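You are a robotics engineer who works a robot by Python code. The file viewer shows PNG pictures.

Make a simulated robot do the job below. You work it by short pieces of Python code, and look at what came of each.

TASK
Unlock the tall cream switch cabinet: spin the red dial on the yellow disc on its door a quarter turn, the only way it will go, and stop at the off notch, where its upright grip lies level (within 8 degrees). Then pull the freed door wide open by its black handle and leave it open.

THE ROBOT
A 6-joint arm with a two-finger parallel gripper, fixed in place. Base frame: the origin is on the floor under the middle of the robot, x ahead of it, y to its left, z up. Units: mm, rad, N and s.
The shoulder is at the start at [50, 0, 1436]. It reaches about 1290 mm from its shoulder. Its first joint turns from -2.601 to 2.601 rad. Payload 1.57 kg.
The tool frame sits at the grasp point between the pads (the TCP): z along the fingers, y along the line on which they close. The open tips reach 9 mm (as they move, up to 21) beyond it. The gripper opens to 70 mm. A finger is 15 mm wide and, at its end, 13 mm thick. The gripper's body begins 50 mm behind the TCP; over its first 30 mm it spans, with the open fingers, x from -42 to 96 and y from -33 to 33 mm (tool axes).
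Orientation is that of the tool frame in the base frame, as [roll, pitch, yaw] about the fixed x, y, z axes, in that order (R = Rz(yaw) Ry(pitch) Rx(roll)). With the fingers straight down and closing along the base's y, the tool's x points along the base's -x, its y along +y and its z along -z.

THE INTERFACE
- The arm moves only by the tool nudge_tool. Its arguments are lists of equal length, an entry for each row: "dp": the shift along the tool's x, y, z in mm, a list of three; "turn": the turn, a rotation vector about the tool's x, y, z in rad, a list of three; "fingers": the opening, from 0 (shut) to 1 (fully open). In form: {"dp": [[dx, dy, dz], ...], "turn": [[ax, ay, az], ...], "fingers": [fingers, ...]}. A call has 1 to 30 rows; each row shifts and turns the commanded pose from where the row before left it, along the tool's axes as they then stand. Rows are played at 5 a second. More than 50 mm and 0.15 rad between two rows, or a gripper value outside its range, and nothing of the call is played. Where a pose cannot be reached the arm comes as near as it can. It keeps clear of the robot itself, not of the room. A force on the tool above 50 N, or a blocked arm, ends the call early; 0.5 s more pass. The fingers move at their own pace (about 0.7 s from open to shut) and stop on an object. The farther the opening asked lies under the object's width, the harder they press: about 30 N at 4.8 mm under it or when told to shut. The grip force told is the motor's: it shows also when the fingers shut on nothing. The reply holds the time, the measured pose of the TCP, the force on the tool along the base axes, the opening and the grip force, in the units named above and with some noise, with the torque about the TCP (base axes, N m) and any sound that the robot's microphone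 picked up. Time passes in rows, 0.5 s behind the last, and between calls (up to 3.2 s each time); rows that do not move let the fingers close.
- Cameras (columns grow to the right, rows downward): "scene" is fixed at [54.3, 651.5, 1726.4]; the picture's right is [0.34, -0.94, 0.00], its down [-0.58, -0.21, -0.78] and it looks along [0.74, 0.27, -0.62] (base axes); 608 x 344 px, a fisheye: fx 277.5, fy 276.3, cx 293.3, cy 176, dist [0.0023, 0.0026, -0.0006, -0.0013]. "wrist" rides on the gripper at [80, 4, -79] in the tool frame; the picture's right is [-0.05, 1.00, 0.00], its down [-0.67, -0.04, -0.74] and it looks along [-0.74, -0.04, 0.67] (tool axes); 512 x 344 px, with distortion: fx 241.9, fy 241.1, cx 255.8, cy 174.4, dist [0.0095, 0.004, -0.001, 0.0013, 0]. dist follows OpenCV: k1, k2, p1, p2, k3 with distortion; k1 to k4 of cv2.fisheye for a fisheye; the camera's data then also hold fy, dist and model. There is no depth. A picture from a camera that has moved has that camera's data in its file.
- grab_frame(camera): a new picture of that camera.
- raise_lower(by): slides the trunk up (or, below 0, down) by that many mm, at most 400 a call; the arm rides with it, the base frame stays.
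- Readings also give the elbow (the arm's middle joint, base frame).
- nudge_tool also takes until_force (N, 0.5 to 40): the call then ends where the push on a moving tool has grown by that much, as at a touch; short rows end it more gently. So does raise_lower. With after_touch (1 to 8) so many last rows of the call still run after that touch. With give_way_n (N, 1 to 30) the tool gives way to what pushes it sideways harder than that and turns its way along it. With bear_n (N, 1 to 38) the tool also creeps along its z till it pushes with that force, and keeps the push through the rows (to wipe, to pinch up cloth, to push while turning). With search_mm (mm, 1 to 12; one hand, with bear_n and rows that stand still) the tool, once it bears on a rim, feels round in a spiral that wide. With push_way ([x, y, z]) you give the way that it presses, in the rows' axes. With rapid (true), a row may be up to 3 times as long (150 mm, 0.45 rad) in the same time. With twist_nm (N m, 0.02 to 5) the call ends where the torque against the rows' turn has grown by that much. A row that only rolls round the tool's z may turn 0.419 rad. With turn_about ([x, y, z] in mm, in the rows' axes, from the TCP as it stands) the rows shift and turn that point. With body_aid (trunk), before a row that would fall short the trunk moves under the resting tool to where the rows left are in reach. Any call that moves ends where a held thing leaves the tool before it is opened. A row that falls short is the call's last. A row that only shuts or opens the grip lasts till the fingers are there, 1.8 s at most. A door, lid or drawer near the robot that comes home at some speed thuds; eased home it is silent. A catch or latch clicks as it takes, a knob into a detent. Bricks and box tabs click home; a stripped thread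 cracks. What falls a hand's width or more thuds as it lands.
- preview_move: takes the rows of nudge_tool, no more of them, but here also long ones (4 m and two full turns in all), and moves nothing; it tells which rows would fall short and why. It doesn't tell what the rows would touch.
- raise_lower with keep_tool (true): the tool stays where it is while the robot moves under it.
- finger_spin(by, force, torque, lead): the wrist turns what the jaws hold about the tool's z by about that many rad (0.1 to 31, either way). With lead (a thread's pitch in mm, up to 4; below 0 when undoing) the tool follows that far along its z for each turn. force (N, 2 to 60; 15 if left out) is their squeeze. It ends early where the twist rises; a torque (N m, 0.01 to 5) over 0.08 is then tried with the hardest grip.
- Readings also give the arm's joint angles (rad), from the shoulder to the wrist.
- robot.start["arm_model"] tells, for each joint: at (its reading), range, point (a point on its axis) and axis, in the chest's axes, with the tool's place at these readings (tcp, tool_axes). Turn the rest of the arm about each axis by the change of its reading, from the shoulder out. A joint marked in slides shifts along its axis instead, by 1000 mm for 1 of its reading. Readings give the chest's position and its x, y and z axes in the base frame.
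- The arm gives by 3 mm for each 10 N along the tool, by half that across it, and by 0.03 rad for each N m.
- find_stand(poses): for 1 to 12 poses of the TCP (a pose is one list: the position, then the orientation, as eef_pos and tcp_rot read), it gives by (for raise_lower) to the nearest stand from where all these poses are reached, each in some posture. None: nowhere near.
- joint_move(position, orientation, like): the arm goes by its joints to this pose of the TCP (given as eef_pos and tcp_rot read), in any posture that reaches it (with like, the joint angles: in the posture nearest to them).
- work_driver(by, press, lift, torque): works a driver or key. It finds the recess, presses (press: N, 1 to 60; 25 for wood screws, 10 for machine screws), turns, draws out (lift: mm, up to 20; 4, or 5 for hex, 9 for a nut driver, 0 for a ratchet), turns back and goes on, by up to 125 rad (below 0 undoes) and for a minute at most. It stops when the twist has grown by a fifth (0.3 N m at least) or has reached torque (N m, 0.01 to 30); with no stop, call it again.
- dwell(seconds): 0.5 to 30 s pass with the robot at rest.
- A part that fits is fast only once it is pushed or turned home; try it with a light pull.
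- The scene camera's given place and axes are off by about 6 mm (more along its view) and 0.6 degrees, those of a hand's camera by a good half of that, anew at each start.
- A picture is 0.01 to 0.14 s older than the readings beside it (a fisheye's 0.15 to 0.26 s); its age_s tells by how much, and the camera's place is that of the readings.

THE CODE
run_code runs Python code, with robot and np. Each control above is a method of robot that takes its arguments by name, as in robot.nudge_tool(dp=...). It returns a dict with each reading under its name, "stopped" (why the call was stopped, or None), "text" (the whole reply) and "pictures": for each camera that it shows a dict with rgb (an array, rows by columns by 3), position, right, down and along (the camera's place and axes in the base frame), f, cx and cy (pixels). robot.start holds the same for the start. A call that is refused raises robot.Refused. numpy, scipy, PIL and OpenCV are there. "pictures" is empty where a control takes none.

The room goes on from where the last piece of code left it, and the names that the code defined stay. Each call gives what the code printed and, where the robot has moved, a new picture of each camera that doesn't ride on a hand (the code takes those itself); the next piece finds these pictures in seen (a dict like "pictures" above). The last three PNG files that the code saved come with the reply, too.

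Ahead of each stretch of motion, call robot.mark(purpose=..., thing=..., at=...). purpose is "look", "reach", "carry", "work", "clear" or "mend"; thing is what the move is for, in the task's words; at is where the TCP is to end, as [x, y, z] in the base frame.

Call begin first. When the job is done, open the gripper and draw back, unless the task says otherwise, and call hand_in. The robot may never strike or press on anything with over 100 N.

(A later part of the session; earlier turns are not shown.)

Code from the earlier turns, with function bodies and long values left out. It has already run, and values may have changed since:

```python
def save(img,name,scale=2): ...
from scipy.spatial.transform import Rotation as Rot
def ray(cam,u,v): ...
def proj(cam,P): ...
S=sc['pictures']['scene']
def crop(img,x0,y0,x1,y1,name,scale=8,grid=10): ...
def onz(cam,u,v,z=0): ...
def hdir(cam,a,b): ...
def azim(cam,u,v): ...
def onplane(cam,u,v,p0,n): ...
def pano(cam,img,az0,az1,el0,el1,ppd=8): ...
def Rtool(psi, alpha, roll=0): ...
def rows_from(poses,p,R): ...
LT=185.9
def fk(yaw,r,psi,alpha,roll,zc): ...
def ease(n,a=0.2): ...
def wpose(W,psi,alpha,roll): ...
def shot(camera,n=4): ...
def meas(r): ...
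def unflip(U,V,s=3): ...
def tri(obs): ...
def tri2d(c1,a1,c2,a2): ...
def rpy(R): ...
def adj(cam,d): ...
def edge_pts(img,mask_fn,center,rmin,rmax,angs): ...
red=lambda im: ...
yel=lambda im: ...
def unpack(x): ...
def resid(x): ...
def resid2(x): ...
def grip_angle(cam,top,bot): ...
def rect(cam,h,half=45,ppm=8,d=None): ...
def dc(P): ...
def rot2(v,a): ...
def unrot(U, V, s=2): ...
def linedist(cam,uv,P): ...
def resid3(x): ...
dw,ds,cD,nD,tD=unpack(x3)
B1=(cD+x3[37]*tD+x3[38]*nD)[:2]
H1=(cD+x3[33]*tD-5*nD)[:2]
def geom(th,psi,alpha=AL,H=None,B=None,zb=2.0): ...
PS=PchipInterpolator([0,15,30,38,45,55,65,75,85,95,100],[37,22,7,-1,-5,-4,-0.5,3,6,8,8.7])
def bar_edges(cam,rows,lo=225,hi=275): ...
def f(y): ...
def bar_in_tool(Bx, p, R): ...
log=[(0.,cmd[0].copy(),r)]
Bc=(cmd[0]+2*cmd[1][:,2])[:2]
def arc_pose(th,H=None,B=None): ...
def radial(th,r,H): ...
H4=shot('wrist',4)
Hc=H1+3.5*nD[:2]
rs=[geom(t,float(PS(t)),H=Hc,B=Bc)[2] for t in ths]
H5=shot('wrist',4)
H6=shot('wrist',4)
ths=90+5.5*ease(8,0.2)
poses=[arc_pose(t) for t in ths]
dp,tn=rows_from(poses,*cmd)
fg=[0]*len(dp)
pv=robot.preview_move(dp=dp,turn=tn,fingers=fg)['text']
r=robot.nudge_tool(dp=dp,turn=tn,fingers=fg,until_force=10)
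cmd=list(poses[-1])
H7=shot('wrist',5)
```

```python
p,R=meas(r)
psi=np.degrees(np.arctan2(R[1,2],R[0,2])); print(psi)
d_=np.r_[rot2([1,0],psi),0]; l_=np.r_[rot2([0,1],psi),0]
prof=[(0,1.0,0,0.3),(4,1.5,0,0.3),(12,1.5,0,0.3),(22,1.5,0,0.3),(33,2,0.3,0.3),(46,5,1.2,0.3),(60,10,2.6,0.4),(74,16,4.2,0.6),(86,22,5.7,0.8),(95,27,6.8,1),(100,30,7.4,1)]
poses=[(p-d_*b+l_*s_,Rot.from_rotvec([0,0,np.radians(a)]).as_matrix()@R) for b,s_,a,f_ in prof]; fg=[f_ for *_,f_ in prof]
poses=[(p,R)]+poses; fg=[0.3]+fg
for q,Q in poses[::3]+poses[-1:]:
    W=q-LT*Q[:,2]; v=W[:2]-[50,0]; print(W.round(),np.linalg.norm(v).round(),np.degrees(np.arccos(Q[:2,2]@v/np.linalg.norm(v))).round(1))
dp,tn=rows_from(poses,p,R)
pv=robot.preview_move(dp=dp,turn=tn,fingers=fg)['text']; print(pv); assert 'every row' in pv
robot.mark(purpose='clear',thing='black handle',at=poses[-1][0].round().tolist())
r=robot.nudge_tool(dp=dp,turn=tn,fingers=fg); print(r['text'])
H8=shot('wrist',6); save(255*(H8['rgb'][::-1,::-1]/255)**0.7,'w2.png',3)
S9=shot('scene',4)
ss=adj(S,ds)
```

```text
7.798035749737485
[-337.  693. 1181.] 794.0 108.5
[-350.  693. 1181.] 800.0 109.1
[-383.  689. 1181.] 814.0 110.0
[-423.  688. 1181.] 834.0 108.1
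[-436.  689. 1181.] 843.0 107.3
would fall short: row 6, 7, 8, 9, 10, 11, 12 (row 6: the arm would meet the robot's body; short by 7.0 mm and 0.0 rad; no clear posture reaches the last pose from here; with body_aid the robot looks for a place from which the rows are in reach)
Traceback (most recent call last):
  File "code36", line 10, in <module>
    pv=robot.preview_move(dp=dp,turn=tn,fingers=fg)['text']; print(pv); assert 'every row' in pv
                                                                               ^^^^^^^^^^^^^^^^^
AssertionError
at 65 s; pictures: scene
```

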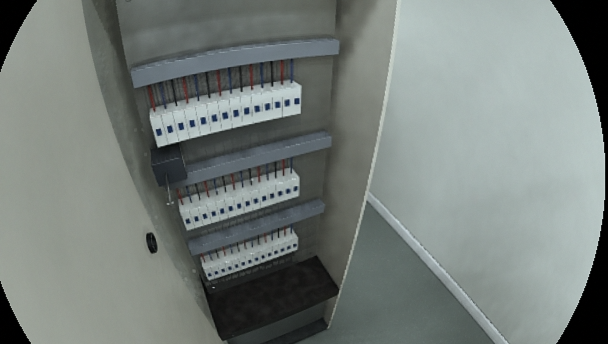

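```python
W=p-LT*R[:,2]; v=W[:2]-[50,0]; r0=np.linalg.norm(v); y0=np.degrees(np.arctan2(v[1],v[0])); print(r0,y0)
for dy in (1.4,1.6,1.8,2.0,2.2):
    Q=Rot.from_rotvec([0,0,np.radians(dy)]).as_matrix(); q=Q@(p-[50,0,0])+[50,0,0]
    dp,tn=rows_from([(q,Q@R)],p,R); print(dy,robot.preview_move(dp=dp,turn=tn,fingers=[0.3])['text'][:90])
def rp(back,left,dpsi,dal):
    Rz=Rot.from_rotvec([0,0,np.radians(dpsi)]).as_matrix()
    Q=Rz@Rot.from_rotvec(l_*np.radians(dal)).as_matrix()@R
    q=p-d_*back+l_*left; q[2]=W[2]+LT*Q[2,2]; return q,Q
prof=[(0,0,0,0,0.3),(0,1,0,0,0.3),(4,1.5,0,0.5,0.3),(12,1.5,0,2,0.3),(22,1.5,0,4.5,0.3),(32,2,0,7.5,0.3),(40,6,1,10,0.3),(48,16,3,12,0.3),(56,31,6,13.5,0.4),(63,48,9,14.5,0.6),(70,65,12,15,0.8),(76,80,15,15,1),(80,90,17,15,1),(82,94,18,15,1)]
poses=[rp(*a[:4]) for a in prof]; fg=[a[4] for a in prof]
Bnow=(p+R@[0,0,-1.5]); nd=np.r_[rot2(nD[:2],-95),0]
for (q,Q),f_ in zip(poses,fg):
    Wq=q-LT*Q[:,2]; v=Wq[:2]-[50,0]
    hw_=35*f_; tips=[q+Q@[sx*7.5,sy*(hw_+k),21] for sx in(-1,1) for sy in (-1,1) for k in (0,13)]
    print(q.round(),'r',np.linalg.norm(v).round(),'yaw',np.degrees(np.arctan2(v[1],v[0])).round(1),'bend',np.degrees(np.arccos(Q[:2,2]@v/np.linalg.norm(v))).round(1),'door gap',round(min((t-Bnow)@nd+33.4 for t in tips),1),'tip past bar',round(max((t-Bnow)@d_ for t in tips),1),'low',round(min(t[2] for t in tips)))
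dp,tn=rows_from(poses,p,R)
pv=robot.preview_move(dp=dp,turn=tn,fingers=fg)['text']; print(pv)
```

```text
794.2289609773396 119.19886153777024
1.4 every row is in reach
1.6 every row is in reach
1.8 every row is in reach
2.0 would fall short: row 1 (row 1: the arm would meet the robot's body; short by 5.0 mm and 0
2.2 would fall short: row 1 (row 1: the arm would meet the robot's body; short by 7.0 mm and 0
[-178.  715. 1089.] r 794.0 yaw 119.2 bend 108.5 door gap 1.1 tip past bar 23.3 low 1072
[-178.  716. 1089.] r 795.0 yaw 119.2 bend 108.4 door gap 2.0 tip past bar 23.3 low 1072
[-182.  716. 1087.] r 797.0 yaw 119.4 bend 108.5 door gap 4.5 tip past bar 19.3 low 1070
[-190.  715. 1083.] r 799.0 yaw 119.7 bend 108.5 door gap 8.9 tip past bar 11.2 low 1065
[-200.  714. 1076.] r 801.0 yaw 120.1 bend 108.3 door gap 14.3 tip past bar 1.0 low 1058
[-210.  713. 1068.] r 803.0 yaw 120.4 bend 107.8 door gap 20.2 tip past bar -9.3 low 1050
[-218.  716. 1062.] r 806.0 yaw 120.5 bend 106.5 door gap 28.2 tip past bar -17.5 low 1043
[-227.  725. 1057.] r 812.0 yaw 120.6 bend 104.6 door gap 41.2 tip past bar -24.9 low 1037
[-237.  738. 1053.] r 821.0 yaw 120.7 bend 102.2 door gap 55.5 tip past bar -31.7 low 1033
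[-247.  754. 1051.] r 832.0 yaw 120.6 bend 99.9 door gap 67.7 tip past bar -36.5 low 1031
[-256.  770. 1050.] r 843.0 yaw 120.7 bend 97.7 door gap 79.6 tip past bar -40.6 low 1030
[-264.  784. 1050.] r 853.0 yaw 120.7 bend 95.6 door gap 89.1 tip past bar -43.0 low 1030
[-269.  794. 1050.] r 859.0 yaw 120.7 bend 94.2 door gap 99.9 tip past bar -45.6 low 1030
[-272.  797. 1050.] r 861.0 yaw 120.8 bend 93.5 door gap 104.5 tip past bar -46.9 low 1030
every row is in reach
at 65 s; pictures: scene
```

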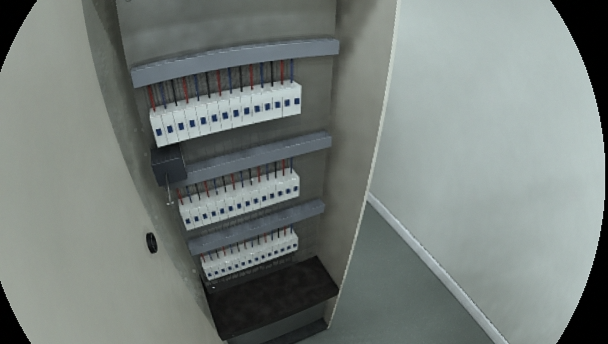

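```python
fg=[0.27]*8+fg[8:]
robot.mark(purpose='clear',thing='black handle',at=poses[-1][0].round().tolist())
r=robot.nudge_tool(dp=dp,turn=tn,fingers=fg); print(r['text'])
H8=shot('wrist',6); save(255*(H8['rgb'][::-1,::-1]/255)**0.7,'w2.png',3)
S9=shot('scene',4)
h8=adj(H8,dw)
def onDoor(P,th): return np.r_[Hc+rot2(np.array(P[:2])-Hc,-th),P[2]]
for th in (90,95):
    print(th,[ (1535-3*u-1,1031-3*v-1) for u,v in proj(h8,[onDoor(np.r_[B1,z],th) for z in (1020,1130)]+[onDoor(cD+33*nD+s_*28.6*tD,th) for s_ in (-1,1)]).round()])
```

```text
time_s: 68.9
eef_pos: [-274.9, 797.1, 1050.2]
tcp_rot: [3.133, 0.789, -2.69]
force: [0.0, -0.8, 0.3]
moment: [-0.02, -0.01, -0.01]
opening: 70.2
grip_force: 0.0
joint angles: [-2.11, 0.0, 0.183, 0.197, -0.787, -1.628, 1.635]
elbow: [-342.2, 651.4, 1184.0]
joints allow a turn about the tool's z of: [0.0, 0.0]
trunk travel left (down, up): [-677.0, 293.0]
chest position: [-1.6, -0.0, 1182.6]
chest axes: [[1.0, 0.0, 0.0003], [0.0, 1.0, -0.0001], [-0.0003, 0.0001, 1.0]]
90 [(np.float64(1420.0), np.float64(634.0)), (np.float64(1378.0), np.float64(199.0)), (np.float64(724.0), np.float64(232.0)), (np.float64(745.0), np.float64(202.0))]
95 [(np.float64(1261.0), np.float64(646.0)), (np.float64(1225.0), np.float64(181.0)), (np.float64(721.0), np.float64(232.0)), (np.float64(733.0), np.float64(205.0))]
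at 69 s; pictures: scene, w2.png
```

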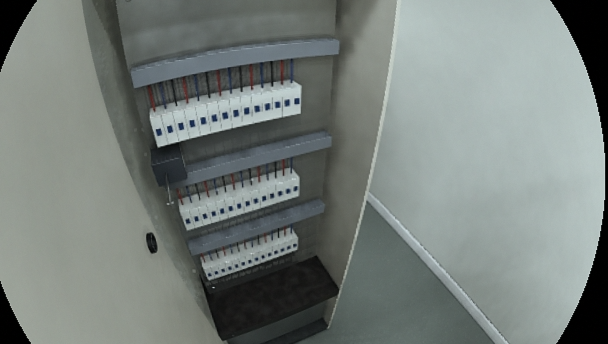

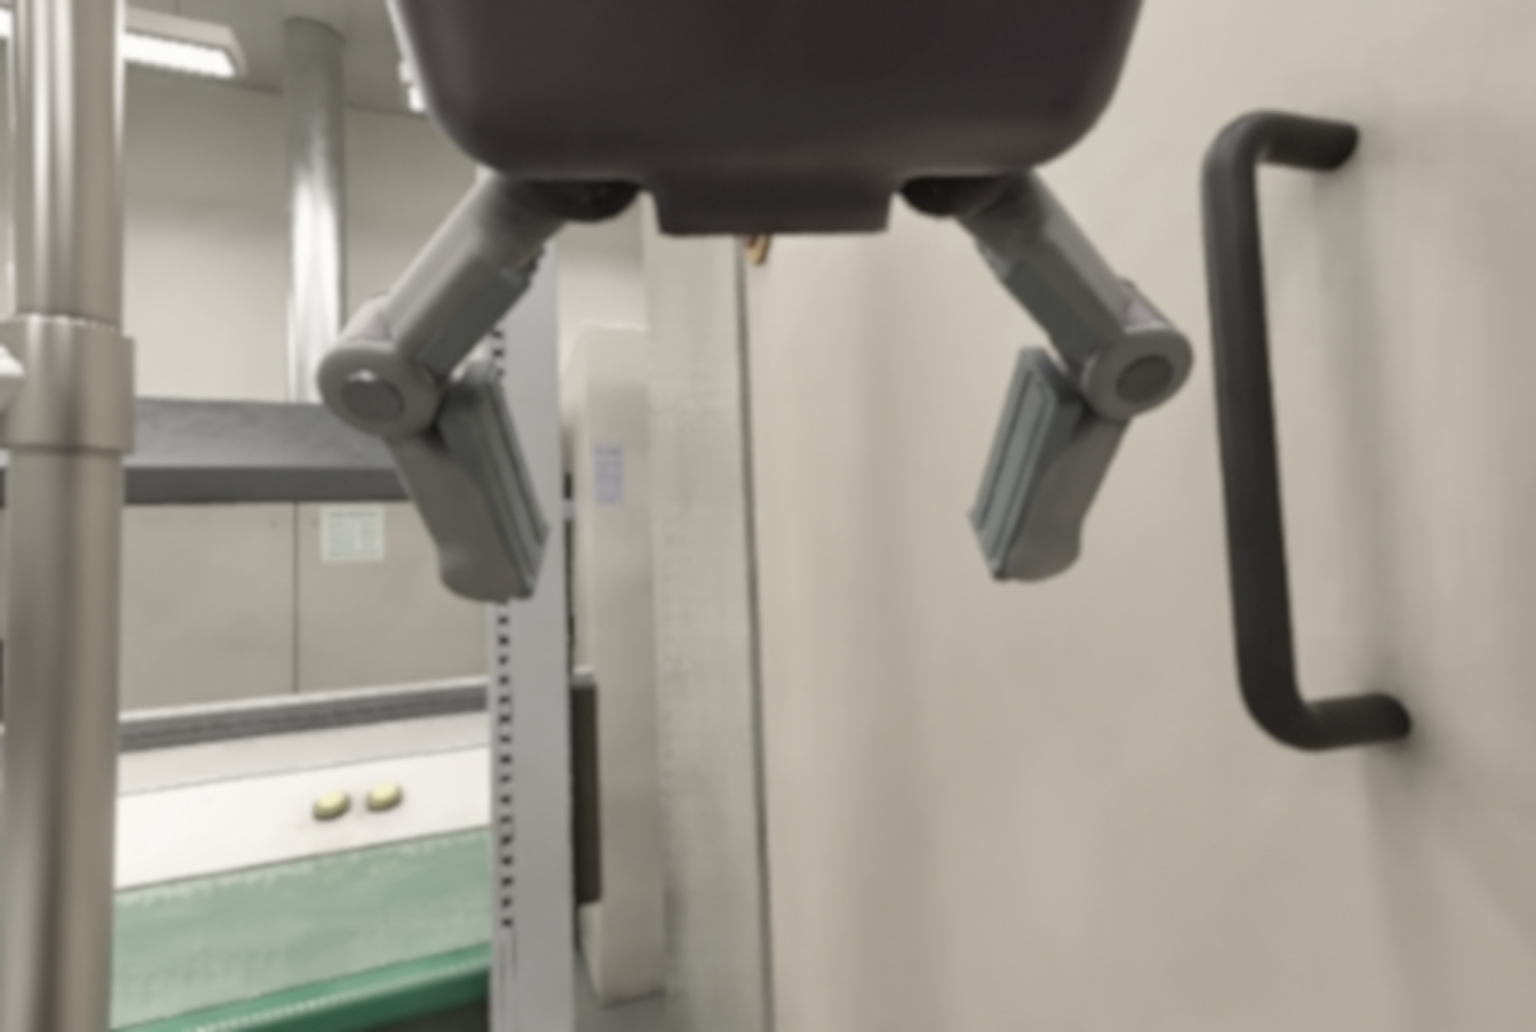

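Request:
hand_in()

```text
Handed in.
```

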